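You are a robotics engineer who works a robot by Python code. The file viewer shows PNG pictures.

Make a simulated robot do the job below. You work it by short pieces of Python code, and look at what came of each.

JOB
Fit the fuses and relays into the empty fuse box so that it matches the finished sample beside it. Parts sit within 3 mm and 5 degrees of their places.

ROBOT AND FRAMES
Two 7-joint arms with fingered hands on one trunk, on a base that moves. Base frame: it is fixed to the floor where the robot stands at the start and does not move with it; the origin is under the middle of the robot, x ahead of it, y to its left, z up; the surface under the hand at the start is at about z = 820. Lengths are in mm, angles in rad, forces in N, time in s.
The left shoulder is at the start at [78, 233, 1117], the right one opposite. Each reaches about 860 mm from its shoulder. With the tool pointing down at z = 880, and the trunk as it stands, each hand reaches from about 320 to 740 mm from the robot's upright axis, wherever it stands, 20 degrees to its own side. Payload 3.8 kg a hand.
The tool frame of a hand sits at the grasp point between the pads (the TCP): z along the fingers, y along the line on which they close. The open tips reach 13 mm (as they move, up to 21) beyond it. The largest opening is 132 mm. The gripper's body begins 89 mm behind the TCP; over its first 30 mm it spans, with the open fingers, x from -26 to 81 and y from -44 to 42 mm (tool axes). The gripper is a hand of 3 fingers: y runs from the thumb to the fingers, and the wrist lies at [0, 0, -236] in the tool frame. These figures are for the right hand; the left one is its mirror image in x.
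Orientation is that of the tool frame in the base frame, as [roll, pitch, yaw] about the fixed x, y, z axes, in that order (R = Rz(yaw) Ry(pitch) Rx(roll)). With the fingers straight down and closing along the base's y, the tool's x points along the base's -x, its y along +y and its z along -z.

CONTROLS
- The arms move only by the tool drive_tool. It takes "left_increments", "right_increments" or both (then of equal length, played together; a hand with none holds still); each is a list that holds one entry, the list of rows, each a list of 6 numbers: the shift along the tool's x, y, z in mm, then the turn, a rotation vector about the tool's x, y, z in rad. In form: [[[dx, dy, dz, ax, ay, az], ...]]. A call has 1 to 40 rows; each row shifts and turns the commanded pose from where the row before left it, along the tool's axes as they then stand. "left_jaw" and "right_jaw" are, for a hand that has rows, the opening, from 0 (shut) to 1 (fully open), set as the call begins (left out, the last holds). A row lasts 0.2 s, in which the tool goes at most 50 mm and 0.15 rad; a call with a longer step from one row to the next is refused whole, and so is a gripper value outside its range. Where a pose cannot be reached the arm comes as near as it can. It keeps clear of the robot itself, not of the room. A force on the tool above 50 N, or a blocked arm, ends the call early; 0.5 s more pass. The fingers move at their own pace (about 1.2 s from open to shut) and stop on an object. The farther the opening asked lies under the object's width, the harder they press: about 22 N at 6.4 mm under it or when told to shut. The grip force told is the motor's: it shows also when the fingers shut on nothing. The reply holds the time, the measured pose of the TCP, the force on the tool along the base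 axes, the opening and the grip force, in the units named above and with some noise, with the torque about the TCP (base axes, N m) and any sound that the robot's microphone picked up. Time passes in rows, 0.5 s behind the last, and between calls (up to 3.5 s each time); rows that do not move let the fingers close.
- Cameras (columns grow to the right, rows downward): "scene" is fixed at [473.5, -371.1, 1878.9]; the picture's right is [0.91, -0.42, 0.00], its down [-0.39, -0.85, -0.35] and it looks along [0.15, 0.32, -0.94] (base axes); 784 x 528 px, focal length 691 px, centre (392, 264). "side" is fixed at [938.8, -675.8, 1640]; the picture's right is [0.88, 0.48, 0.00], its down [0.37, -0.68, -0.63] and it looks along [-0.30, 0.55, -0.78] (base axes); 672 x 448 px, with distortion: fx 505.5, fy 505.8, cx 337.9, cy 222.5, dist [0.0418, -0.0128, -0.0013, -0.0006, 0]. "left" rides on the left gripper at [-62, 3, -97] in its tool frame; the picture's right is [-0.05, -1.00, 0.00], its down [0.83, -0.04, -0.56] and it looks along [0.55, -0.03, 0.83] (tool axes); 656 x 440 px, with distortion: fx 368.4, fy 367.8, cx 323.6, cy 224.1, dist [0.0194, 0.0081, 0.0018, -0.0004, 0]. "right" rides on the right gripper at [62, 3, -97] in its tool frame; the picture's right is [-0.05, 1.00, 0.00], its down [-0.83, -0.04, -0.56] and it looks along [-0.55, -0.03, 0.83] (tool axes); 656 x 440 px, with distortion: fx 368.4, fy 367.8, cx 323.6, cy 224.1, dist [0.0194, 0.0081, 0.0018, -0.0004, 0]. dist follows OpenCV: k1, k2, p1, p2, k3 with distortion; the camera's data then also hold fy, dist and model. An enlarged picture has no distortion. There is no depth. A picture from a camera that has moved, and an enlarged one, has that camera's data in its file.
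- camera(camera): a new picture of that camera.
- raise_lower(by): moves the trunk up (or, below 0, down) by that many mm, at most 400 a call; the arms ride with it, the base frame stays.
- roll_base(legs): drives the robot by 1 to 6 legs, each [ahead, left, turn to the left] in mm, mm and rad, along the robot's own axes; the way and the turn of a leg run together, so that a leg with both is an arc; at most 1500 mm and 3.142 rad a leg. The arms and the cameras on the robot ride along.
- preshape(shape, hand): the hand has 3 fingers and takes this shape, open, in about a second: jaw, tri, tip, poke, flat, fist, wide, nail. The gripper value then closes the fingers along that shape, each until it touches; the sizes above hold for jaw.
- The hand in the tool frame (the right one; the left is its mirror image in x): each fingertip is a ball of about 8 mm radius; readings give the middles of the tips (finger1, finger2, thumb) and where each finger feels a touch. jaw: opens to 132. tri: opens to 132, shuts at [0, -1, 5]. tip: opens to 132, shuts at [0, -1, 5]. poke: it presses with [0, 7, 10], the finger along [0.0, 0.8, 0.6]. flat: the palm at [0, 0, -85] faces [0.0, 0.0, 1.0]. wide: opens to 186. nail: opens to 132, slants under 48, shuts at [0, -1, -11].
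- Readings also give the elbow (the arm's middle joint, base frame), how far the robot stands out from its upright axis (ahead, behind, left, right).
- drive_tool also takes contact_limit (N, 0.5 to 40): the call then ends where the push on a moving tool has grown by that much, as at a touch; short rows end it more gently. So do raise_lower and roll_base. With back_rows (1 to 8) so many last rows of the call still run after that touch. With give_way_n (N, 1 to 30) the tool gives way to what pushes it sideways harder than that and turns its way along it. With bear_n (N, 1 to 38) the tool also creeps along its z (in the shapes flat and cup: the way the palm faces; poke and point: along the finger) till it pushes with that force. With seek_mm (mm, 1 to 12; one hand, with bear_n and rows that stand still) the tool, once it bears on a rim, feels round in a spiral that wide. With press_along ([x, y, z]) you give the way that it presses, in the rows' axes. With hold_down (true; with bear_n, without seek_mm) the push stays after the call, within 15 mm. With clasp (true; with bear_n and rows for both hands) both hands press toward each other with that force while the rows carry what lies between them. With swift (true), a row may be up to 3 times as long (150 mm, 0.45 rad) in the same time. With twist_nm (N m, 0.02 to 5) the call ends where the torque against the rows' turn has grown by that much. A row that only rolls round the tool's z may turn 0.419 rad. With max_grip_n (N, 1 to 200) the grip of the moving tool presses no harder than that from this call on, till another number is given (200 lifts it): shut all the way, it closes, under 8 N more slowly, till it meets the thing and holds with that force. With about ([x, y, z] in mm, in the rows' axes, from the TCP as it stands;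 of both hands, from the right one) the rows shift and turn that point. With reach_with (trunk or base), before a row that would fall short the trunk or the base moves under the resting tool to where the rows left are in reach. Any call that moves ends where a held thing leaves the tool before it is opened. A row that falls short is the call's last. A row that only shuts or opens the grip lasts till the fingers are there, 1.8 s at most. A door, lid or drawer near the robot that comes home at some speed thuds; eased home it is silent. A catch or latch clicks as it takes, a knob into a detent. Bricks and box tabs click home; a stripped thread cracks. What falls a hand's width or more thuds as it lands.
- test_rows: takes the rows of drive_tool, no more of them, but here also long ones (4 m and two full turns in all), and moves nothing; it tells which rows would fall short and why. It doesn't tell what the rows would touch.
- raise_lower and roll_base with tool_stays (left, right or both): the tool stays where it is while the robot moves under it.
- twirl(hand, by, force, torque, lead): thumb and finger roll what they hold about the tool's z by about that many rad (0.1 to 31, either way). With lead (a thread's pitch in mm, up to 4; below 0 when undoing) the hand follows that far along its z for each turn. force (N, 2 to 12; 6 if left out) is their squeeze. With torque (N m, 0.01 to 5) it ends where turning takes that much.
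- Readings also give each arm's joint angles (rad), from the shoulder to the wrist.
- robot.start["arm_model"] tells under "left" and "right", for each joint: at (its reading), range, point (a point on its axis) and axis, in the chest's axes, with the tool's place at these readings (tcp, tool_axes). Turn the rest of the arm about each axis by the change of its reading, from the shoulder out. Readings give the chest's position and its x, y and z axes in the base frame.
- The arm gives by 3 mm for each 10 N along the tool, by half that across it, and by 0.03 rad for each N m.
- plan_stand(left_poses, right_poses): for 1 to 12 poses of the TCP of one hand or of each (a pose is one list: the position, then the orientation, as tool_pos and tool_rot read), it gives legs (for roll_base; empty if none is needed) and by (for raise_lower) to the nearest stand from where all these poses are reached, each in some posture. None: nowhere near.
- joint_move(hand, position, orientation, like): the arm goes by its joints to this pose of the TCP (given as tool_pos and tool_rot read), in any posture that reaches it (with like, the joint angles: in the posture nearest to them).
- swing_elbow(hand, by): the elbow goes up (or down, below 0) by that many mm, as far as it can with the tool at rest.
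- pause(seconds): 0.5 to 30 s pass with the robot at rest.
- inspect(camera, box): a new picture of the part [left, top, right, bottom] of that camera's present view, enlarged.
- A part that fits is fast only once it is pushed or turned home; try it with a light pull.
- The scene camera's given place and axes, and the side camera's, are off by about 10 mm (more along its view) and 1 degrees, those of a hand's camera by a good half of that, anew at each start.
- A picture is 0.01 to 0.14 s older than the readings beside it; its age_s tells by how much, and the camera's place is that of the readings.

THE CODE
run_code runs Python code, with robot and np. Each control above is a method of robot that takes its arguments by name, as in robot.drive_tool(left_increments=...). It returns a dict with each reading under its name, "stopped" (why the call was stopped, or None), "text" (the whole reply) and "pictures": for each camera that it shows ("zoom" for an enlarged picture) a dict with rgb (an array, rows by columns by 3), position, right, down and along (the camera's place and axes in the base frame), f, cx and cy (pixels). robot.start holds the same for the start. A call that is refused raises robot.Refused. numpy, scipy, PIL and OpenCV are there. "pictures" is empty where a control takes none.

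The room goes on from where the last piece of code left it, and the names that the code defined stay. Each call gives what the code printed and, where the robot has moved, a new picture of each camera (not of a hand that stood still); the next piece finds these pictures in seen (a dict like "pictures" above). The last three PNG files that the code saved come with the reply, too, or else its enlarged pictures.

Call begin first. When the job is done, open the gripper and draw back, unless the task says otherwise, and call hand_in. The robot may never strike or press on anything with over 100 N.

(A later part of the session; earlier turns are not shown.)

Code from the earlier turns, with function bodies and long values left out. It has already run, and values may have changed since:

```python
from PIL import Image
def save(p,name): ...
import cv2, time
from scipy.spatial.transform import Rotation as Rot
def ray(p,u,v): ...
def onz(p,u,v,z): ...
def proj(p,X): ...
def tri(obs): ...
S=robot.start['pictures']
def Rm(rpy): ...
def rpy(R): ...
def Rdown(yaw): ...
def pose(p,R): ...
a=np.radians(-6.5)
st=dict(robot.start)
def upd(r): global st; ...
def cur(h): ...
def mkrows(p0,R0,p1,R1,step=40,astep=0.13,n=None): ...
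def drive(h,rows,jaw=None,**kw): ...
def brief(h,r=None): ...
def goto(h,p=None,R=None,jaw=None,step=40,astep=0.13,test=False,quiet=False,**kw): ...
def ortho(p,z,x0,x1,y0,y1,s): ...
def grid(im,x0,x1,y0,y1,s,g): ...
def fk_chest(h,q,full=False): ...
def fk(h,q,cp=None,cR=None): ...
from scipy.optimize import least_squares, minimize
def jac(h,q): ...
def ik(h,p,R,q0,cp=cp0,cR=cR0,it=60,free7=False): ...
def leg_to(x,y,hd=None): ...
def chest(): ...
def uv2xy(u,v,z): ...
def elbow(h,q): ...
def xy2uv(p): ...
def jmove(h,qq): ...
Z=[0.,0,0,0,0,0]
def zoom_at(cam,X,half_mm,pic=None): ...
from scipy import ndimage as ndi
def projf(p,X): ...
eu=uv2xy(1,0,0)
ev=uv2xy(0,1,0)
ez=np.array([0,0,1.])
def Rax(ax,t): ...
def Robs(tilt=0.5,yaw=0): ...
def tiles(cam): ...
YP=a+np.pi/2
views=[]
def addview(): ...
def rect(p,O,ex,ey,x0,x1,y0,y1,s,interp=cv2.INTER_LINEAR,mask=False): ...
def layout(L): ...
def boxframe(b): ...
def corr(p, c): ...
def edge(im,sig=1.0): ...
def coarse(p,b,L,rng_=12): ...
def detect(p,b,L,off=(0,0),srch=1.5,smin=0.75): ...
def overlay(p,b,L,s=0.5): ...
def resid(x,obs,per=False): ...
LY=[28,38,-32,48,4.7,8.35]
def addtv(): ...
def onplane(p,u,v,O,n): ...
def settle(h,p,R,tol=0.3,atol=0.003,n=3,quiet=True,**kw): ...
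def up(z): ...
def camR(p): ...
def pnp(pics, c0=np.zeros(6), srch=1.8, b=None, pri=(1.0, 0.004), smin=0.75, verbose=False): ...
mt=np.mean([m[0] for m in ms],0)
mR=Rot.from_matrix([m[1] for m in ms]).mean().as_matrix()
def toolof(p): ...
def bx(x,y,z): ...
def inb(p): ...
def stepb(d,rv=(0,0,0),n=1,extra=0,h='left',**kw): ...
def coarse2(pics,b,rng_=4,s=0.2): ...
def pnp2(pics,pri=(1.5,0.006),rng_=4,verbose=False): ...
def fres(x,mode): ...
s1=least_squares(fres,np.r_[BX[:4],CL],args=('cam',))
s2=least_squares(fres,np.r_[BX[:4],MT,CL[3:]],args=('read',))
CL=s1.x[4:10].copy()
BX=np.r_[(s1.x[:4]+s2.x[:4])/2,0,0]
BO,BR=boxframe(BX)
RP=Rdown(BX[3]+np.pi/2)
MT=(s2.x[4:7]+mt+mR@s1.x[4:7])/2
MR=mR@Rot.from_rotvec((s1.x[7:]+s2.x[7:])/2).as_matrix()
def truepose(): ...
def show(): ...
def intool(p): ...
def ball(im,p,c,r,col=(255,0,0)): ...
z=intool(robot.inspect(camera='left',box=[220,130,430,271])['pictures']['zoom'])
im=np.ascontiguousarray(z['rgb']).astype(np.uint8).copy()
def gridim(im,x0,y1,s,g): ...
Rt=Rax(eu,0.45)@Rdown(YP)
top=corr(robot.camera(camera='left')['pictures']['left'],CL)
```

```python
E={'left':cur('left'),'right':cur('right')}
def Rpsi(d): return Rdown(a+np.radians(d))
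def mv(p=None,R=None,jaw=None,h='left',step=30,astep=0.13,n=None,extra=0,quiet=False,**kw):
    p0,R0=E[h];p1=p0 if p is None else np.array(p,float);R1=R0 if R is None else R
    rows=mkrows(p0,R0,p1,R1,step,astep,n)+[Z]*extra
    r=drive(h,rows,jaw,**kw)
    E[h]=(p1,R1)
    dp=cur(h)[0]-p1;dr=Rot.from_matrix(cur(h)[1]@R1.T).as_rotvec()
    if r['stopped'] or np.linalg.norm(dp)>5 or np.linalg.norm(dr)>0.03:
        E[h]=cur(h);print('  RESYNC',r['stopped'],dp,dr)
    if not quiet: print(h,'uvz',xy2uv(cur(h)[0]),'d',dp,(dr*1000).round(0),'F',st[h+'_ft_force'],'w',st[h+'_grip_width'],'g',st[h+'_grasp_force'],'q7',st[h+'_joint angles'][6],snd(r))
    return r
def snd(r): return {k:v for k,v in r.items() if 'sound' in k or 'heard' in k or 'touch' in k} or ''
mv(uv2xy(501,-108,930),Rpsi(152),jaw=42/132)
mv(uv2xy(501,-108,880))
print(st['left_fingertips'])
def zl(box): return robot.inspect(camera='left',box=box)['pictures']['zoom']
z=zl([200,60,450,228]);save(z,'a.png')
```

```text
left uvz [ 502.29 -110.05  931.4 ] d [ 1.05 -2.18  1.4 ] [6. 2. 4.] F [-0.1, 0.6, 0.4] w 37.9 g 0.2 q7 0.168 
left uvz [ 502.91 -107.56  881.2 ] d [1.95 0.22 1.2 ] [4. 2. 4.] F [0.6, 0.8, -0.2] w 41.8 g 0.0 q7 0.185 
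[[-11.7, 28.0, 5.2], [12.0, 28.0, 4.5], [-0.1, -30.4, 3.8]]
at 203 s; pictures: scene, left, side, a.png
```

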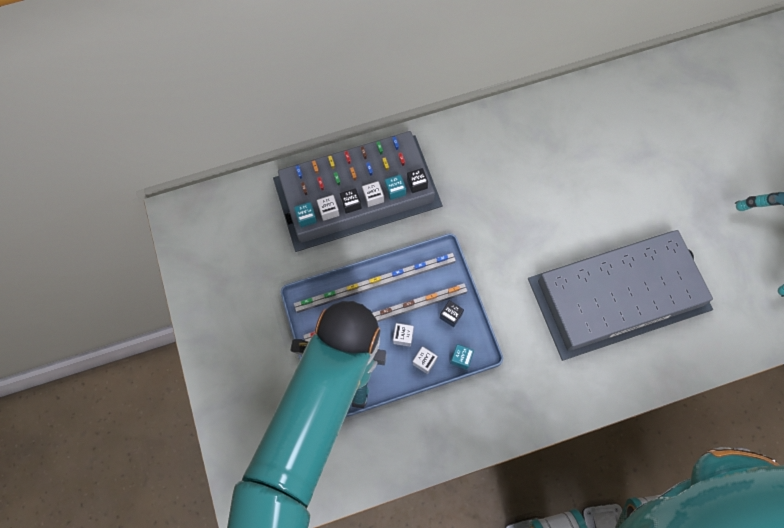

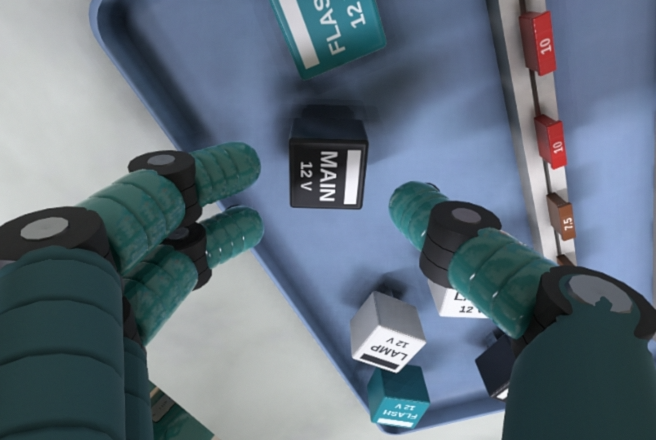

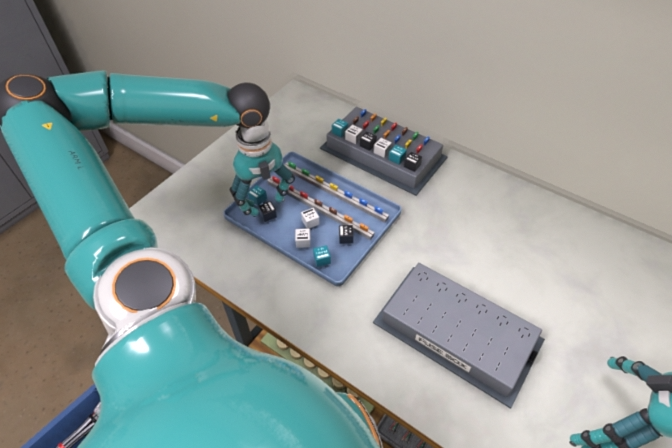

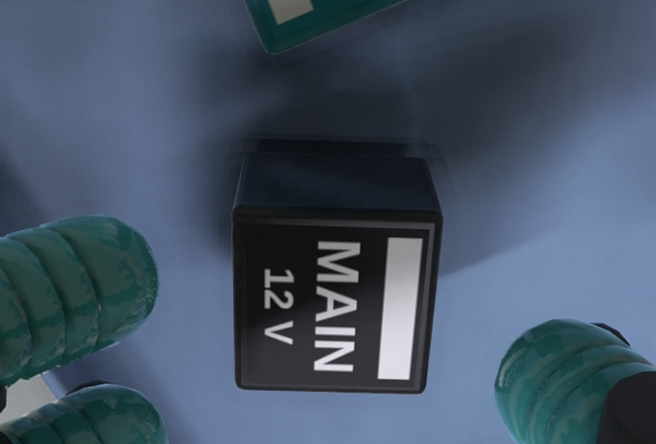

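```python
def inworld(p,h='left'):
    q=dict(p);tp,tR=E['left'];q['position']=tp+tR@MT;q['right'],q['down'],q['along']=(tR@MR).T;return q
zr1=z;E1=E['left']
sg=np.radians(62);ey_=np.cos(sg)*eu+np.sin(sg)*ev;ex_=np.cross(ey_,ez)
Image.fromarray(gridim(rect(inworld(z),uv2xy(501,-108,857.5),ex_,ey_,-20,20,-20,20,0.05),-20,20,0.05,5)).save('a.png')
```

```text
at 203 s; pictures: a.png
```

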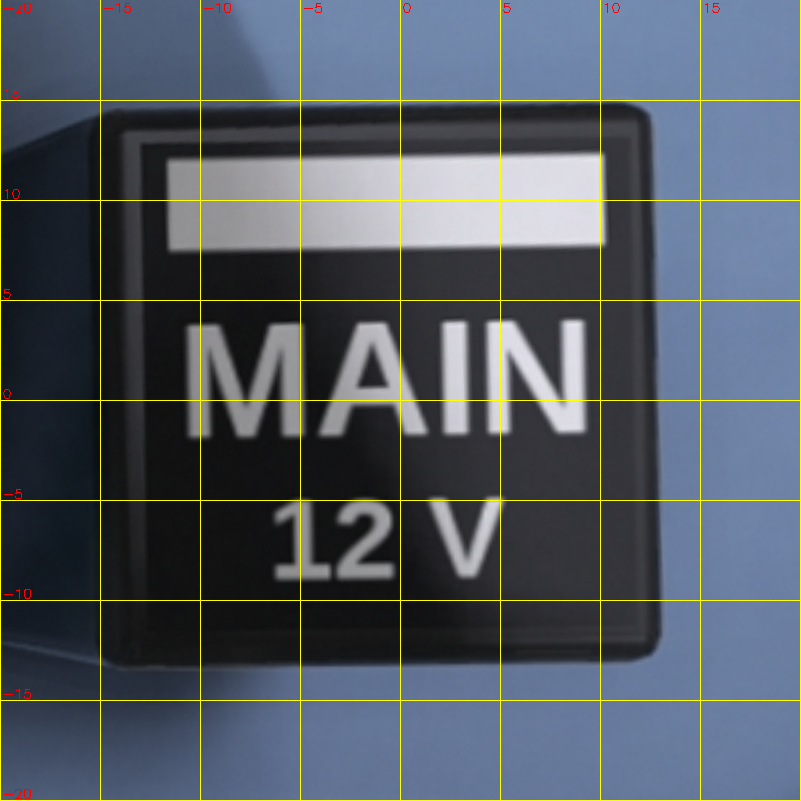

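```python
def relay_model(H=25.,bl=11.,r=1.2,blades=True):
    boxes=[(np.array([0,0,-H/2]),np.array([14,14,H/2]),r)]
    if blades:
        for (x,y,o) in [(0,8.35,1),(-8.35,0,0),(8.35,0,0),(0,-8.35,0)]:
            boxes.append((np.array([x,y,-H-bl/2]),np.array([3.15,.4,bl/2] if o else [.4,3.15,bl/2]),0))
    c=[(-10.9,6.85),(10.9,6.85),(10.9,11.45),(-10.9,11.45)]
    dec=[(np.array([*c[i-1],0.05]),np.array([*c[i],0.05]),np.array([0,0,1.])) for i in range(4)]
    return dict(boxes=boxes,dec=dec)
def hitbox(o,P,c,hf):
    d=P-o;d=np.where(np.abs(d)<1e-9,1e-9,d);t1=(c-hf-o)/d;t2=(c+hf-o)/d
    tn=np.minimum(t1,t2).max(1);tf=np.maximum(t1,t2).min(1);return (tn<tf)&(tn<0.999)
def samples(M,o,ds=1.0):
    # o: camera position in part frame -> points, tangents, ids
    Ps=[];Ts=[];ids=[]
    for bi,(c,hf,r) in enumerate(M['boxes']):
        h=hf-r
        for ax in range(3):
            i,j=[k for k in range(3) if k!=ax]
            for si in(-1,1):
                for sj in(-1,1):
                    e=c.copy().astype(float);e[i]+=si*h[i];e[j]+=sj*h[j];d=o-e;d[ax]=0;dn=np.linalg.norm(d);d=d/dn
                    t=np.zeros(3);t[ax]=1
                    for sg in(-1,1):
                        n=sg*np.cross(t,d)*np.sqrt(1-(r/dn)**2)+d*r/dn
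                        if n[i]*si>=0 and n[j]*sj>=0:
                            L=h[ax]-0.5
                            if L<0.3: continue
                            s=np.linspace(-L,L,max(2,int(2*L/ds)+1));P=e+n*r+s[:,None]*t;ok=np.ones(len(P),bool)
                            for bj,(c2,h2,r2) in enumerate(M['boxes']):
                                if bj!=bi:
                                    for dn_ in (-0.3,0.3): ok&=~hitbox(o,P+n*dn_,c2,h2)
                            Ps+=list(P[ok]);Ts+=[t]*ok.sum();ids+=[(bi,ax,si,sj)]*ok.sum()
    for k,(A,B_,n) in enumerate(M['dec']):
        if (o-A)@n/np.linalg.norm(o-A)>0.35:
            L=np.linalg.norm(B_-A);t=(B_-A)/L;s=np.linspace(0.5,L-0.5,max(2,int(L/ds)));P=A+s[:,None]*t
            Ps+=list(P);Ts+=[t]*len(P);ids+=[(-1,k,0,0)]*len(P)
    return np.array(Ps),np.array(Ts),ids
def fingercaps(tp,tR,tips):
    caps=[]
    for i,t in enumerate(tips):
        t=np.array(t,float);e=t+(np.array([0,17,-18.]) if i<2 else np.array([0,-10,-24.]))
        caps.append((tp+tR@t,tp+tR@e,8.8))
    return caps
def occl(o,P,caps):
    bad=np.zeros(len(P),bool);d=P-o;L=np.linalg.norm(d,axis=1);d=d/L[:,None]
    for A,B_,r in caps:
        for s in np.linspace(0,1,7):
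            c=A+(B_-A)*s-o;t=d@c;dist=np.linalg.norm(c-t[:,None]*d,axis=1);bad|=(dist<r)&(t<L+6)
    return bad
def findedges(p,M,t,R,rng_mm,caps=(),gmin=3,skip=None):
    o=R.T@(p['position']-t);P,T,ids=samples(M,o);W=t+P@R.T;Tw=T@R.T
    uv=projf(p,W);tg=projf(p,W+Tw*0.5)-uv;ln=np.linalg.norm(tg,axis=1);tg/=ln[:,None];nm=np.stack([-tg[:,1],tg[:,0]],1)
    sc=p['f']/((W-p['position'])@p['along']);H,Wd=p['rgb'].shape[:2]
    if '_f' not in p: p['_f']=np.ascontiguousarray(p['rgb']).astype(np.float32)
    n=max(3,int(np.ceil(rng_mm*sc.mean()*2)));ss=np.arange(-n-6,n+7)*0.5;prof=0
    for al in(-0.8,-0.4,0,0.4,0.8):
        q=uv[:,None,:]+nm[:,None,:]*ss[None,:,None]+(tg*ln[:,None]*al)[:,None,:]-0.5
        prof=prof+cv2.remap(p['_f'],q[...,0].astype(np.float32),q[...,1].astype(np.float32),cv2.INTER_LINEAR,borderMode=cv2.BORDER_REPLICATE)/5
    g=np.linalg.norm(ndi.gaussian_filter1d(prof,1.5,axis=1,order=1),axis=2)*2
    w=g*np.exp(-0.5*(ss/(n*0.5*0.9))**2);w[:,:6]=0;w[:,-6:]=0;k=w.argmax(1);I=np.arange(len(k))
    for _ in range(2): k=np.clip(k+np.argmax(np.stack([g[I,k-1],g[I,k],g[I,k+1]]),0)-1,2,len(ss)-3)
    gm,g0,gp=g[I,k-1],g[I,k],g[I,k+1];off=ss[k]+0.5*np.clip(0.5*(gm-gp)/np.minimum(gm-2*g0+gp,-1e-6),-1,1)
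    ok=(g0>gmin)&(uv[:,0]>4)&(uv[:,0]<Wd-4)&(uv[:,1]>4)&(uv[:,1]<H-4)&~occl(p['position'],W,caps)&(ln/sc>0.15)
    if skip: ok&=np.array([not skip(i) for i in ids],bool)
    return dict(P=P[ok],uv=(uv+nm*off[:,None])[ok],nm=nm[ok],sc=sc[ok],g=g0[ok],ids=[i for i,o_ in zip(ids,ok) if o_])
def fitpose(pics,M,t0,R0,pri=(3,0.1,0.1),rngs=(2.5,1.2,0.6,0.35),caps=(),skip=None,wts=None):
    x=np.zeros(6);pv=np.array([pri[0]]*3+[pri[1]]*2+[pri[2]])
    def ps(x): return t0+x[:3],R0@Rot.from_rotvec(x[3:]).as_matrix()
    for rg in rngs:
        es=[findedges(p,M,*ps(x),rg,caps,skip=skip) for p in pics]
        def f(x,split=False):
            t,R=ps(x);res=[((projf(p,t+e['P']@R.T)-e['uv'])*e['nm']).sum(1)/e['sc'] if len(e['P']) else np.zeros(0) for p,e in zip(pics,es)]
            if split: return res
            return np.concatenate([r_*(wts[i] if wts else 1) for i,r_ in enumerate(res)]+[x/pv*0.1])
        s=least_squares(f,x,loss='cauchy',f_scale=max(0.08,rg/5),x_scale=[1,1,1,.03,.03,.03]);x=s.x
    rs=f(x,True)
    for e,r_ in zip(es,rs): e['res']=r_
    return (*ps(x),es)
def qual(es): return [(len(e['res']),round(float((np.abs(e['res'])<0.15).mean()),2) if len(e['res']) else 0) for e in es]
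def drawfit(p,M,t,R,e=None,flip=False):
    im=np.ascontiguousarray(p['rgb']).astype(np.uint8).copy();P,T,ids=samples(M,R.T@(p['position']-t),0.7)
    for u,v in projf(p,t+P@R.T):
        if 0<=u<im.shape[1] and 0<=v<im.shape[0]: im[int(v),int(u)]=(255,0,255);im[int(v),max(0,int(u)-1)]=(255,0,255)
    if e is not None:
        for (u,v),r_ in zip(e['uv'],e['res']): cv2.circle(im,(int(u),int(v)),1,(0,255,0) if abs(r_)<0.15 else (255,0,0),-1)
    return im[::-1,::-1].copy() if flip else im
def edgestats(e):
    d={}
    for i,r_ in zip(e['ids'],e['res']): d.setdefault(i,[]).append(r_)
    return {k:(len(v),round(float(np.median(v)),2)) for k,v in d.items()}
def Rsig(s): return Rot.from_euler('z',a+np.radians(s-90)).as_matrix()
MRL=relay_model()
pw=inworld(zr1);caps=fingercaps(*E['left'],st['left_fingertips'])
t,R,es=fitpose([pw],MRL,uv2xy(501,-108,857.5),Rsig(62),pri=(3,0.003,0.1),caps=caps)
print(xy2uv(t),np.degrees(rpy(R)),qual(es),edgestats(es[0]))
Image.fromarray(drawfit(pw,MRL,t,R,es[0])).resize((1312,888)).save('a.png')
```

```text
[ 500.43 -106.88  858.24] [ -0.21   0.45 -33.74] [(185, 0.96)] {(0, 0, -1, 1): (25, 0.02), (0, 0, 1, 1): (25, 0.09), (0, 1, -1, -1): (16, -0.0), (0, 1, 1, 1): (25, 0.0), (0, 2, -1, -1): (22, -0.04), (0, 2, -1, 1): (22, 0.04), (-1, 0, 0, 0): (4, 0.07), (-1, 1, 0, 0): (21, -0.03), (-1, 2, 0, 0): (4, -0.05), (-1, 3, 0, 0): (21, 0.07)}
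at 203 s; pictures: a.png
```

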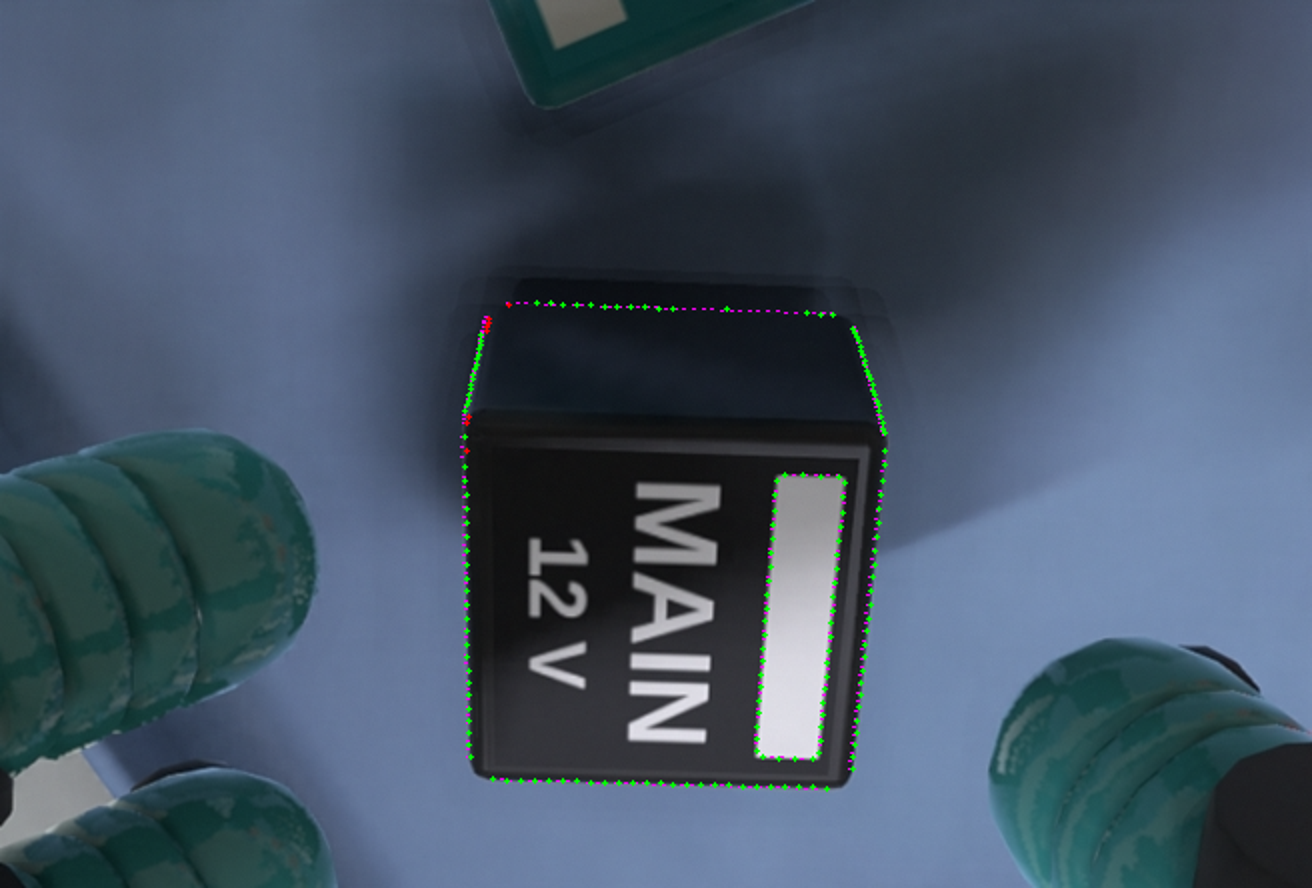

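```python
def zoom_tool(Xt,half):
    p=intool(S['left']);u,v=projf(p,np.array(Xt,float))[0];d=(np.array(Xt)-p['position'])@p['along'];hw=half*p['f']/d;hh=hw*440/656
    return zl([int(round(q_)) for q_ in (max(0,u-hw),max(0,v-hh),min(656,u+hw),min(440,v+hh))])
def see_part(M,t,R,half=36,pri=(3,0.003,0.1),zc=-10,name='a.png',rngs=(2.5,1.2,0.6,0.35)):
    tp,tR=E['left'];z=zoom_tool(tR.T@(t+R@[0,0,zc]-tp),half);pw=inworld(z)
    t,R,es=fitpose([pw],M,t,R,pri=pri,caps=fingercaps(tp,tR,st['left_fingertips']),rngs=rngs)
    print('part uvz',xy2uv(t),'rpy',np.degrees(rpy(R))-[0,0,np.degrees(a)],'in tool',tR.T@(t-tp),qual(es))
    if name: Image.fromarray(drawfit(pw,M,t,R,es[0])).save(name)
    return t,R,es
yawp=rpy(R)[2]
Rg=Rdown(yawp+np.pi)
mv(t+[0,0,12],Rg,step=10)
t,R,es=see_part(MRL,t,R)
mv(t+[0,0,-6],Rdown(rpy(R)[2]+np.pi),step=6,contact_limit=5)
t,R,es=see_part(MRL,t,R,name='b.png')
```

```text
left uvz [ 502.13 -107.75  872.2 ] d [ 1.58 -1.06  1.96] [ 4. -0.  1.] F [0.4, 0.3, 0.6] w 41.8 g 0.1 q7 0.195 
part uvz [ 500.58 -105.57  857.24] rpy [ -0.08   0.49 -26.98] in tool [-0.47 -1.23 13.  ] [(194, 0.99)]
left uvz [ 500.83 -106.09  853.5 ] d [ 0.19 -0.54  2.26] [5. 1. 4.] F [0.0, -0.4, 0.3] w 41.8 g 0.0 q7 0.208 
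part uvz [ 501.71 -105.62  856.51] rpy [ -0.2    0.59 -27.21] in tool [ 1.02 -0.47 -5.27] [(194, 0.97)]
at 205 s; pictures: scene, left, side, a.png, b.png
```

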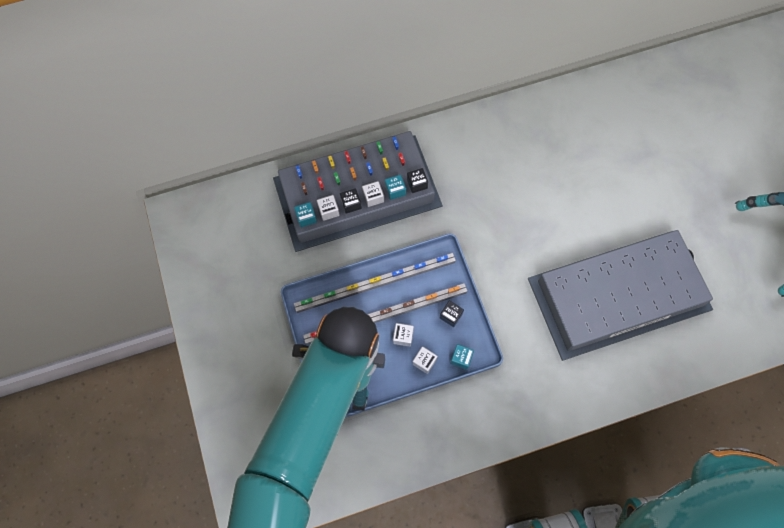

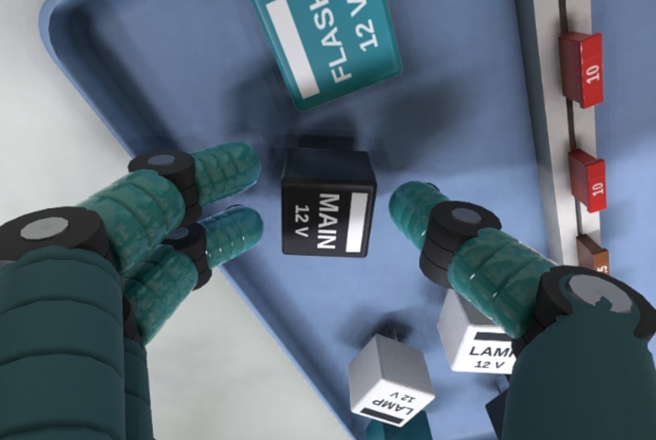

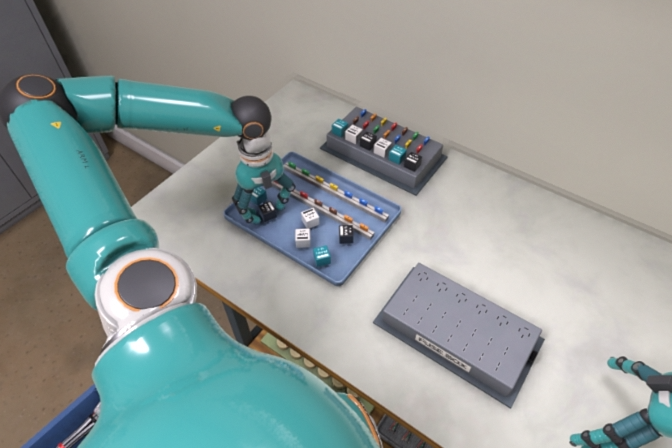

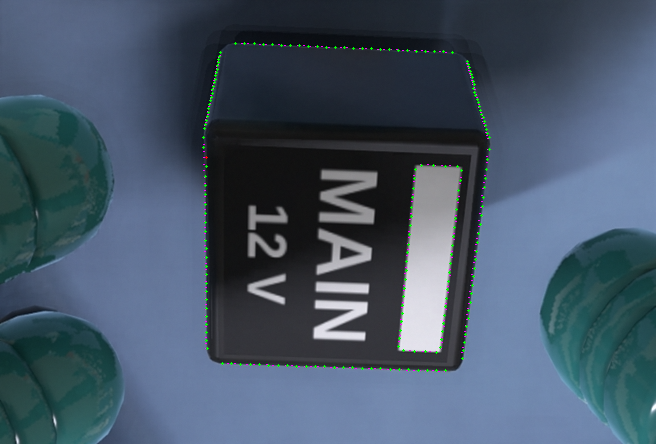

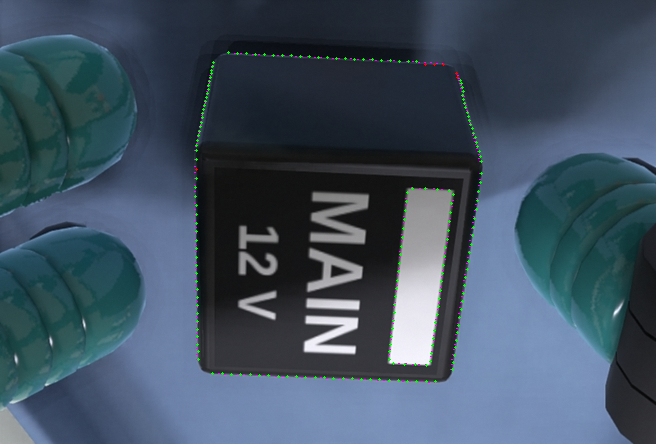

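```python
mv(t+[0,0,-6.5],n=1,extra=1)
t,R,es=see_part(MRL,t,R,name=None)
r=drive('left',[Z],jaw=20/132,max_grip_n=22);print(r['text'])
t,R,es=see_part(MRL,t,R,pri=(3,0.1,0.1))
def hold(t,R):
    global HT,HR
    tp,tR=E['left'];HT=tR.T@(t-tp);HR=tR.T@R
def held(): tp,tR=E['left'];return tp+tR@HT,tR@HR
hold(t,R)
mv(E['left'][0]+[0,0,45],step=10)
t,R,es=see_part(MRL,*held(),pri=(3,0.1,0.1),name='b.png');hold(t,R)
```

```text
left uvz [ 501.84 -106.98  853.5 ] d [-0.02 -1.37  3.49] [6. 1. 4.] F [-0.8, 0.3, 0.0] w 41.8 g 0.1 q7 0.213 
part uvz [ 501.9  -105.36  856.32] rpy [ -0.17   0.64 -27.2 ] in tool [ 0.06 -0.32 -6.31] [(194, 0.97)]
time: 206.6
left_tool_pos: [486.5, -163.2, 853.5]
left_tool_rot: [-3.137, 0.004, -0.58]
left_ft_force: [-0.8, 0.3, -0.8]
left_mean force: [-0.03, -0.02, 0.3]
left_wrist_torque: [0.0, 0.0, 0.03]
left_grip_width: 27.1
left_grasp_force: 22.7
left_shape: jaw
left_fingertips: [[-12.5, 20.2, 5.5], [11.7, 19.6, 4.2], [0.2, -20.5, 3.2]]
left_touch: [[-11.6, 13.8, 4.3], [11.7, 14.4, 4.3], [-0.6, -14.2, 2.7]]
left_joint angles: [1.862, 1.892, -1.702, 2.07, -1.447, 1.208, 0.213]
left_elbow: [309.3, -382.2, 1192.0]
right_tool_pos: [1145.9, -253.1, 875.0]
right_tool_rot: [-3.14, 0.552, -0.109]
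right_ft_force: [-1.1, 0.4, 0.2]
right_mean force: [-0.03, -0.1, -0.22]
right_wrist_torque: [0.0, 0.01, 0.01]
right_grip_width: 132.0
right_grasp_force: 0.0
right_shape: jaw
right_fingertips: [[12.3, 73.6, 4.9], [-12.0, 73.7, 4.7], [0.7, -75.1, 4.0]]
right_joint angles: [1.585, 1.532, -1.286, 1.817, -0.965, 1.115, 0.342]
right_elbow: [1361.2, -543.3, 1140.1]
left joints allow a turn about the tool's z of: [3.142, -2.793]
trunk travel left (down, up): [-401.0, 80.0]
robot x, y, heading: [802.1, -649.9, 1.329]
stands out: [557.0, 280.0, 618.0, 589.0]
chest position: [808.7, -618.3, 1101.3]
chest axes: [[0.2252, 0.8878, -0.4013], [-0.9693, 0.2458, 0.0], [0.0987, 0.389, 0.9159]]
part uvz [ 501.47 -106.11  856.97] rpy [  1.36   0.67 -26.99] in tool [ 0.01  0.55 -6.96] [(173, 0.95)]
left uvz [ 502.73 -106.88  897.8 ] d [ 0.88 -1.37  2.79] [6. 1. 4.] F [-0.1, -0.2, -0.8] w 27.0 g 22.1 q7 0.194 {'left_touch': [[-11.4, 14.8, 4.3], [12.6, 14.5, 4.0], [-0.1, -14.3, 2.3]]}
part uvz [ 501.54 -106.12  901.8 ] rpy [  1.3    0.32 -27.02] in tool [ 0.08  0.53 -6.79] [(174, 0.95)]
at 208 s; pictures: scene, left, side, a.png, b.png
```

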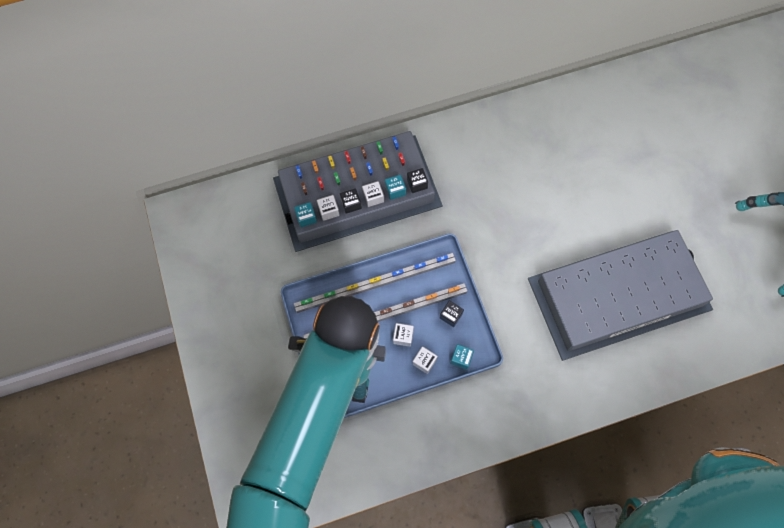

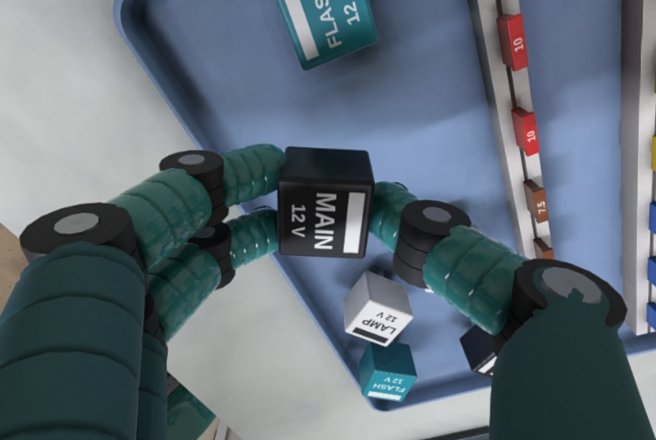

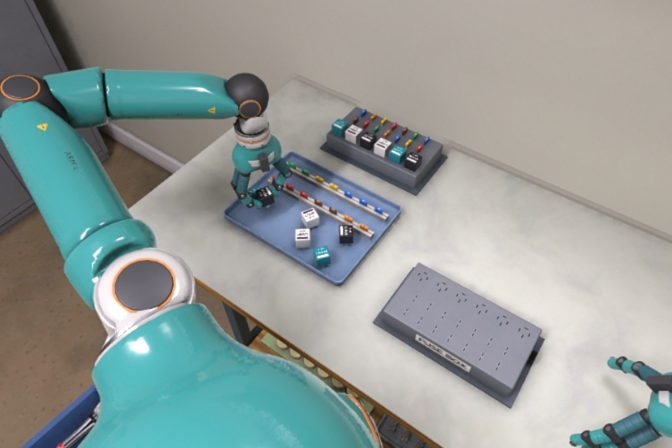

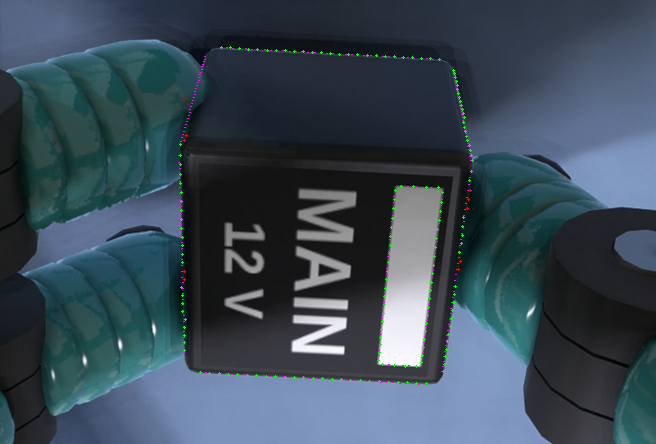

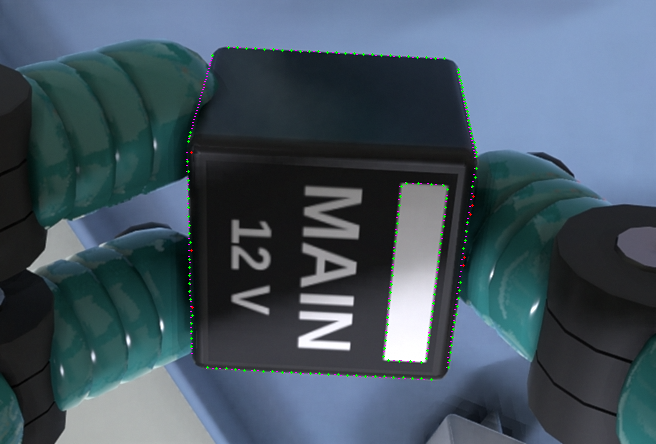

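```python
def toolfor(t,R): Rt=R@HR.T;return np.array(t)-Rt@HT,Rt
mv(E['left'][0]+[0,0,35],step=20)
mv(*toolfor(bx(-95,48,70),BR))
mv(*toolfor(bx(-95,48,44),BR),step=10,extra=1)
def zr(X,half,pr=None):
    pr=pr or robot.camera(camera='right')['pictures']['right']
    return zoom_at('right',X,half,pr)
z=zr(bx(-95,48,20),40);Image.fromarray(up(z)).save('a.png')
z=zoom_at('side',bx(-95,48,15),60);save(z,'b.png')
```

```text
left uvz [ 502.2  -106.63  930.3 ] d [ 0.38 -1.07  0.29] [6. 1. 4.] F [0.5, 1.0, -1.0] w 26.9 g 22.1 q7 0.18 {'left_touch': [[-11.8, 14.2, 4.1], [12.7, 13.9, 4.3], [0.5, -14.5, 3.0]]}
left uvz [842.13 -69.92 931.2 ] d [-0.18  2.97  1.67] [3. 2. 1.] F [-0.3, 0.0, -0.4] w 26.7 g 21.4 q7 1.377 {'left_touch': [[-10.7, 13.8, 3.5], [11.7, 14.5, 4.1], [0.5, -13.7, 3.3]]}
left uvz [842.9  -70.53 905.1 ] d [0.52 2.27 1.57] [3. 2. 1.] F [0.1, 0.3, -0.5] w 26.7 g 22.6 q7 1.398 {'left_touch': [[-11.2, 13.6, 4.3], [12.5, 14.2, 5.1], [-0.1, -14.0, 2.9]]}
at 213 s; pictures: scene, left, side, a.png, b.png
```

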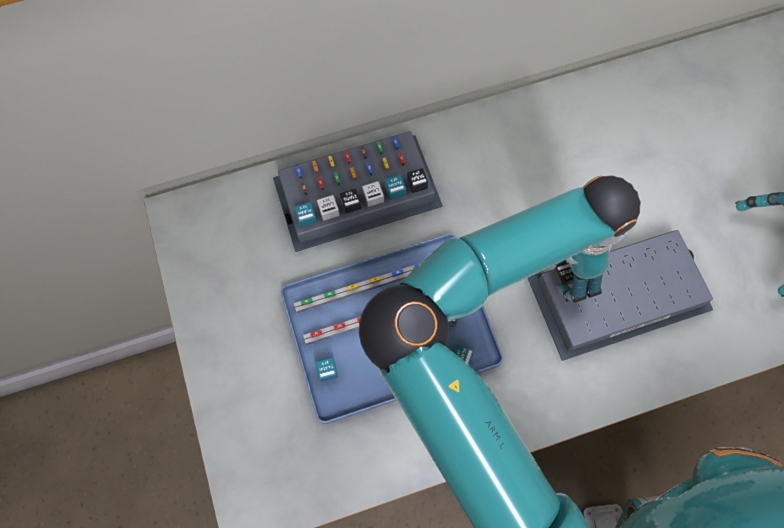

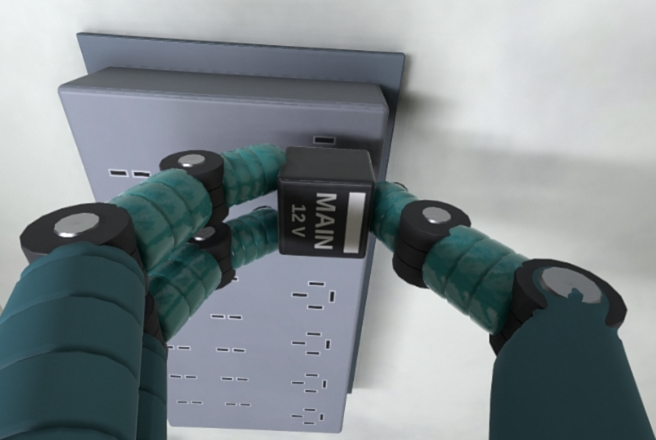

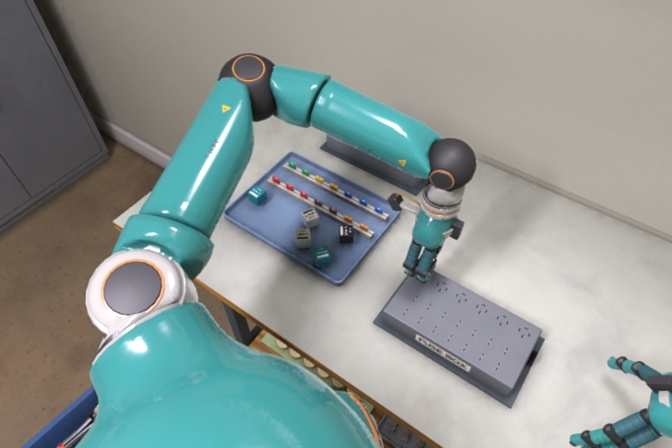

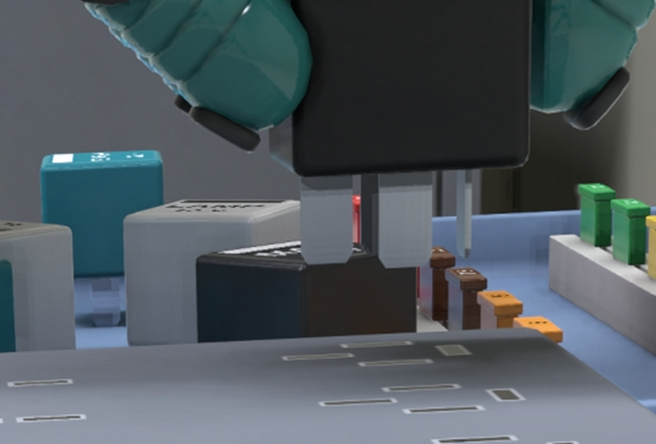

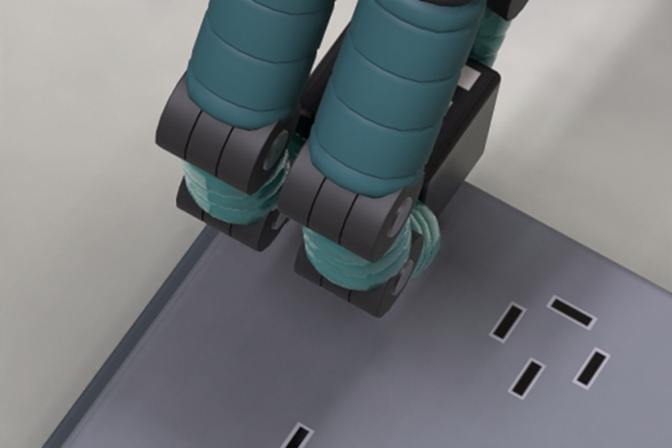

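```python
def left_pnp(boxes,verbose=True):
    ps=[inworld(zl(b)) for b in boxes]
    c,n,rms=pnp2(ps,rng_=5,pri=(3,0.01),verbose=verbose)
    E['left']=toolof(corr(ps[0],c));return n,rms
e0=E['left']
left_pnp([[250,100,400,200],[160,265,360,400],[190,330,350,440],[90,130,200,204]])
print(E['left'][0]-e0[0],Rot.from_matrix(E['left'][1]@e0[1].T).as_rotvec()*1000)
t,R,es=see_part(MRL,*held(),pri=(3,0.1,0.1),name=None);hold(t,R)
print('in box',inb(t),np.degrees(rpy(BR.T@R)),'tip',inb(t+R@[0,0,-36]))
rt=[robot.inspect(camera='right',box=b)['pictures']['zoom'] for b in ([205,275,315,349],[295,275,405,349])]
def drawslots(p,flip=False):
    im=np.ascontiguousarray(p['rgb']).astype(np.uint8).copy()
    for x_,y_,o in layout(LY):
        u,v=projf(p,bx(x_,y_,0))[0];cv2.circle(im,(int(u),int(v)),2,(255,0,0),-1)
    return im[::-1,::-1].copy() if flip else im
Image.fromarray(np.hstack([drawslots(p) for p in rt])).save('a.png')
```

```text
pnp [-2.  -1.6] 0.21 40 0.034 [ 0.53  1.42 -1.29] [2.3 4.4 0.6]
[0.31 1.08 1.7 ] [4.14 2.04 1.9 ]
part uvz [842.77 -72.09 912.2 ] rpy [0.47 0.47 0.3 ] in tool [-0.03  0.48 -6.96] [(173, 0.87)]
in box [-94.91  49.13  45.87] [0.47 0.47 0.17] tip [-95.2   49.43   9.88]
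at 213 s; pictures: a.png
```

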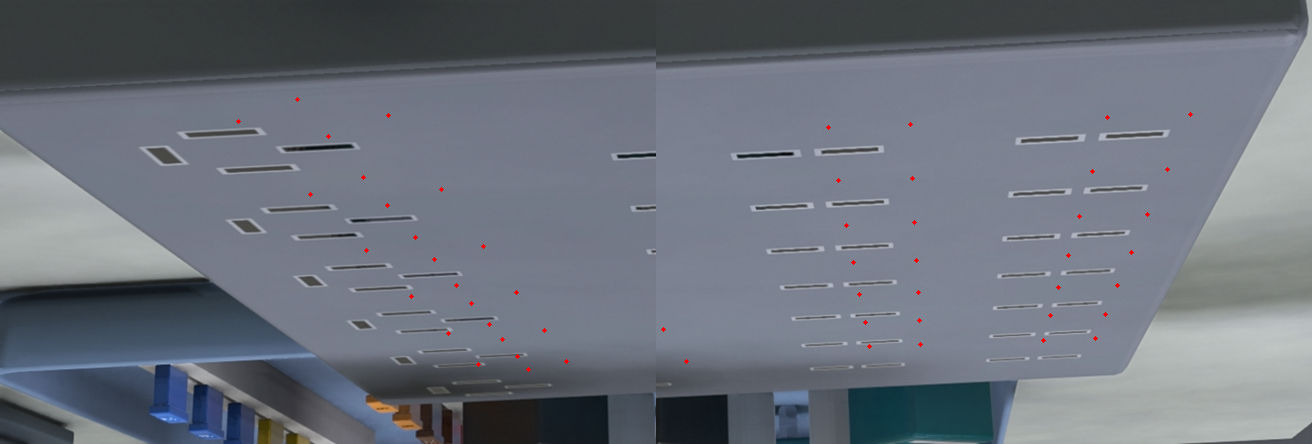

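```python
cor=[(0,164,156,95,56.35),(0,221,133,103.35,48),(0,362,325,-19,56.35),(0,438,391,-95,56.35),(1,478,135,84,-36.7),(1,110,155,84,4.7),(1,403,356,-84,-36.7),(1,175,368,-84,4.7)]
s=least_squares(lambda c:np.ravel([projf(corr(rt[i],c),bx(x_,y_,0))[0]-[u,v] for i,u,v,x_,y_ in cor]),np.zeros(6),x_scale=[1,1,1,.01,.01,.01]);print(s.x[:3],s.x[3:]*1000,np.abs(s.fun).max())
c,n,rms=pnp(rt,s.x,srch=2.5,pri=(3,0.01),smin=0.6,verbose=True);print(c[:3],c[3:]*1000)
pc=corr(rt[0],c);RC=(pc['position'],camR(pc))
def rworld(p):
    q=dict(p);q['position']=RC[0].copy();q['right'],q['down'],q['along']=RC[1].T;return q
def zr(X,half):
    p=rworld(S['right']);u,v=projf(p,np.array(X,float))[0];d=(np.array(X)-p['position'])@p['along'];hw=half*p['f']/d;hh=hw*440/656
    return rworld(robot.inspect(camera='right',box=[int(round(q_)) for q_ in (max(0,u-hw),max(0,v-hh),min(656,u+hw),min(440,v+hh))])['pictures']['zoom'])
z=zr(bx(-95,48,22),45)
im=drawfit(z,MRL,t,R)
for x_,y_,o in layout(LY):
    u,v=projf(z,bx(x_,y_,0))[0];cv2.circle(im,(int(u),int(v)),1,(255,0,0),-1)
Image.fromarray(im[::-1,::-1]).resize((1312,888)).save('a.png')
e=findedges(z,MRL,t,R,0.8,fingercaps(*E['left'],st['left_fingertips']));e['res']=((projf(z,t+e['P']@R.T)-e['uv'])*e['nm']).sum(1)/e['sc'];print(edgestats(e))
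```

```text
[ 6.07 -1.13  4.74] [ 3.21  6.93 14.65] 0.622547157987924
pnp n 50 rms 0.04019279405788088
[ 6.14 -1.17  4.52] [ 3.3   6.45 14.13]
{(0, 1, -1, 1): (25, 0.19), (0, 1, 1, -1): (16, -0.5), (0, 2, -1, -1): (3, -0.08), (0, 2, 1, 1): (22, 0.13), (1, 2, -1, -1): (9, 0.15), (1, 2, 1, 1): (9, 0.17), (2, 1, 1, -1): (2, 0.74), (2, 2, -1, -1): (9, 0.06), (3, 1, 1, -1): (2, 0.94), (3, 2, -1, -1): (9, 0.22), (3, 2, 1, 1): (10, 0.21), (4, 1, 1, -1): (5, 1.04), (4, 2, -1, -1): (10, 0.19), (4, 2, 1, 1): (9, -0.28)}
at 213 s; pictures: a.png
```

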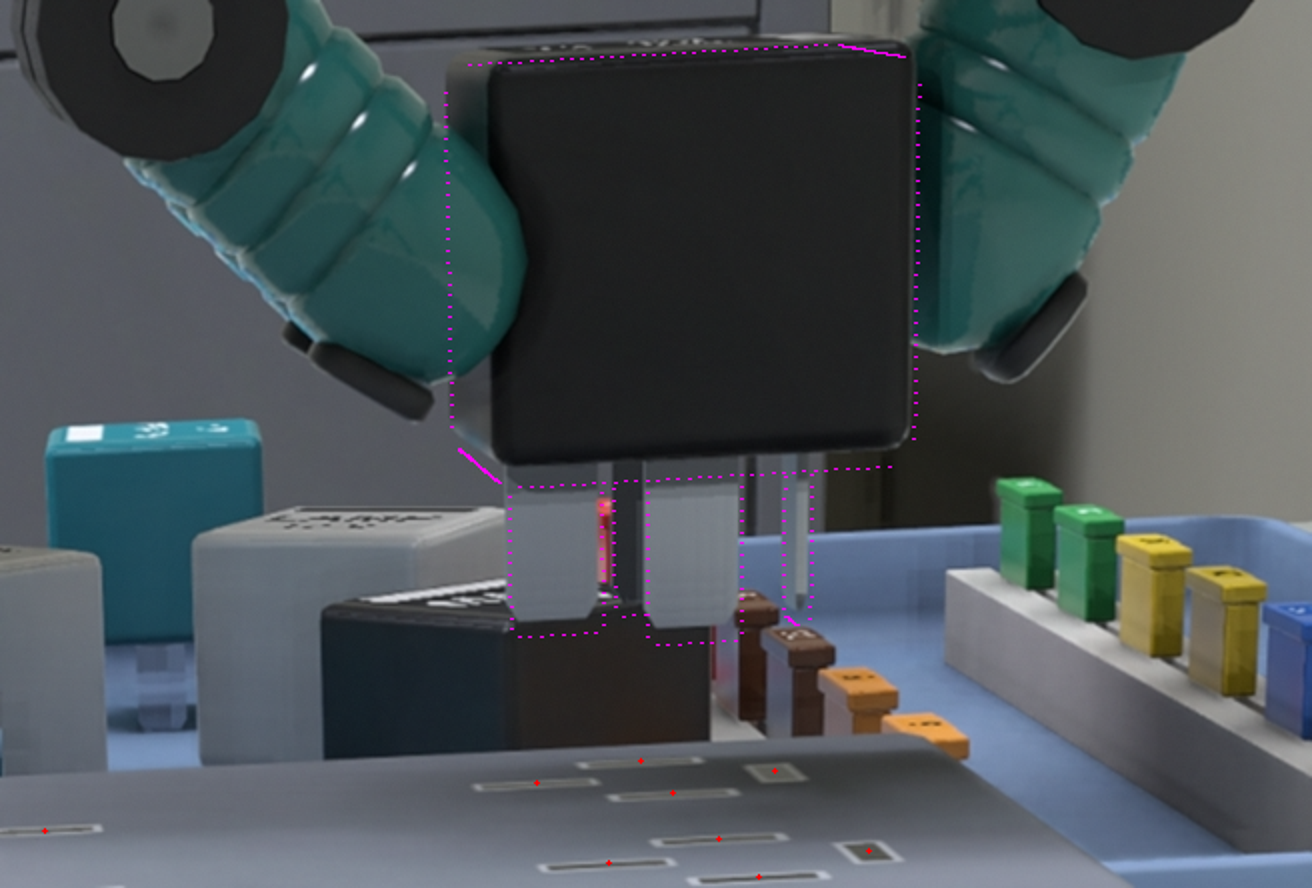

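```python
def relay_model(w=14,H=25.,bl=11.,r=1.2,sx=10.9,sy0=6.85,sy1=11.45,bw=3.15):
    boxes=[(np.array([0,0,-H/2]),np.array([w,w,H/2]),r)]
    for (x,y,o) in [(0,8.35,1),(-8.35,0,0),(8.35,0,0),(0,-8.35,0)]:
        boxes.append((np.array([x,y,-H-bl/2]),np.array([bw,.4,bl/2] if o else [.4,bw,bl/2]),0))
    c=[(-sx,sy0),(sx,sy0),(sx,sy1),(-sx,sy1)]
    dec=[(np.array([*c[i-1],0.05]),np.array([*c[i],0.05]),np.array([0,0,1.])) for i in range(4)]
    return dict(boxes=boxes,dec=dec)
def fitdims(mk,d0,pics,t,R,caps,rngs=(1.5,0.7,0.35),sig=0.7):
    d=np.array(d0,float)
    for rg in rngs:
        M=mk(*d);es=[findedges(p,M,t,R,rg,caps) for p in pics]
        # derivative of each edge's position with the dims
        Js=[]
        for p,e in zip(pics,es):
            o=R.T@(p['position']-t)
            def cen(M):
                P,T,ids=samples(M,o);D={}
                for p_,t_,i in zip(P,T,ids): D[i]=p_-t_*(p_@t_)
                return D
            c0=cen(M);J=np.zeros((len(e['P']),3,len(d)))
            for k in range(len(d)):
                dd=d.copy();dd[k]+=0.02;c1=cen(mk(*dd))
                for n_,i in enumerate(e['ids']):
                    if i in c1: J[n_,:,k]=(c1[i]-c0[i])/0.02
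            Js.append(J)
        def f(x,split=False):
            tt=t+x[:3];RR=R@Rot.from_rotvec(x[3:6]).as_matrix()
            res=[((projf(p,tt+(e['P']+J@x[6:])@RR.T)-e['uv'])*e['nm']).sum(1)/e['sc'] for p,e,J in zip(pics,es,Js)]
            return res if split else np.concatenate(res+[(d+x[6:]-d0)/sig*0.1])
        s=least_squares(f,np.zeros(6+len(d)),loss='cauchy',f_scale=max(0.06,rg/5),x_scale=[1,1,1,.03,.03,.03]+[1]*len(d));x=s.x
        for e,r_ in zip(es,f(x,True)): e['res']=r_
        t=t+x[:3];R=R@Rot.from_rotvec(x[3:6]).as_matrix();d=d+x[6:]
    return d,t,R,es
zR=z;tp,tR=E['left'];zL=inworld(zoom_tool(tR.T@(t+R@[0,0,-10]-tp),36));caps=fingercaps(tp,tR,st['left_fingertips'])
dR,t2,R2,es=fitdims(relay_model,[14,24.6,11.3,1.3,10.8,6.8,11.35,3.15],[zL,zR],t+np.array([0,0,0.9])-eu*0.5,R,caps)
print(dR,inb(t2),np.degrees(rpy(BR.T@R2)),'tip',inb(t2+R2@[0,0,-36]),qual(es));print(edgestats(es[0]));print(edgestats(es[1]))
MRL=relay_model(*dR)
Image.fromarray(np.hstack([drawfit(zL,MRL,t2,R2,es[0]),drawfit(zR,MRL,t2,R2,es[1],flip=True)])).save('a.png')
```

```text
[13.98 24.88 11.16  1.54 10.77  6.67 11.15  3.14] [-95.57  49.22  46.87] [0.07 0.14 0.1 ] tip [-95.66  49.26  10.87] [(170, 0.89), (153, 0.8)]
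{(0, 0, -1, 1): (24, 0.02), (0, 0, 1, 1): (23, -0.04), (0, 1, -1, -1): (24, 0.02), (0, 1, 1, 1): (24, 0.0), (0, 2, -1, -1): (4, -0.02), (0, 2, -1, 1): (21, -0.02), (-1, 0, 0, 0): (4, 0.03), (-1, 1, 0, 0): (21, -0.0), (-1, 2, 0, 0): (4, -0.04), (-1, 3, 0, 0): (21, -0.0)}
{(0, 1, -1, 1): (24, 0.01), (0, 1, 1, -1): (24, 0.0), (0, 2, -1, -1): (2, -0.01), (0, 2, 1, 1): (21, -0.05), (1, 2, -1, -1): (9, -0.02), (1, 2, 1, 1): (9, -0.04), (2, 1, 1, -1): (2, -0.26), (2, 2, -1, -1): (9, -0.09), (3, 1, 1, -1): (6, 0.03), (3, 2, -1, -1): (10, 0.04), (3, 2, 1, 1): (11, -0.01), (4, 1, 1, -1): (6, -0.04), (4, 2, -1, -1): (10, 0.02), (4, 2, 1, 1): (10, 0.03)}
at 213 s; pictures: a.png
```

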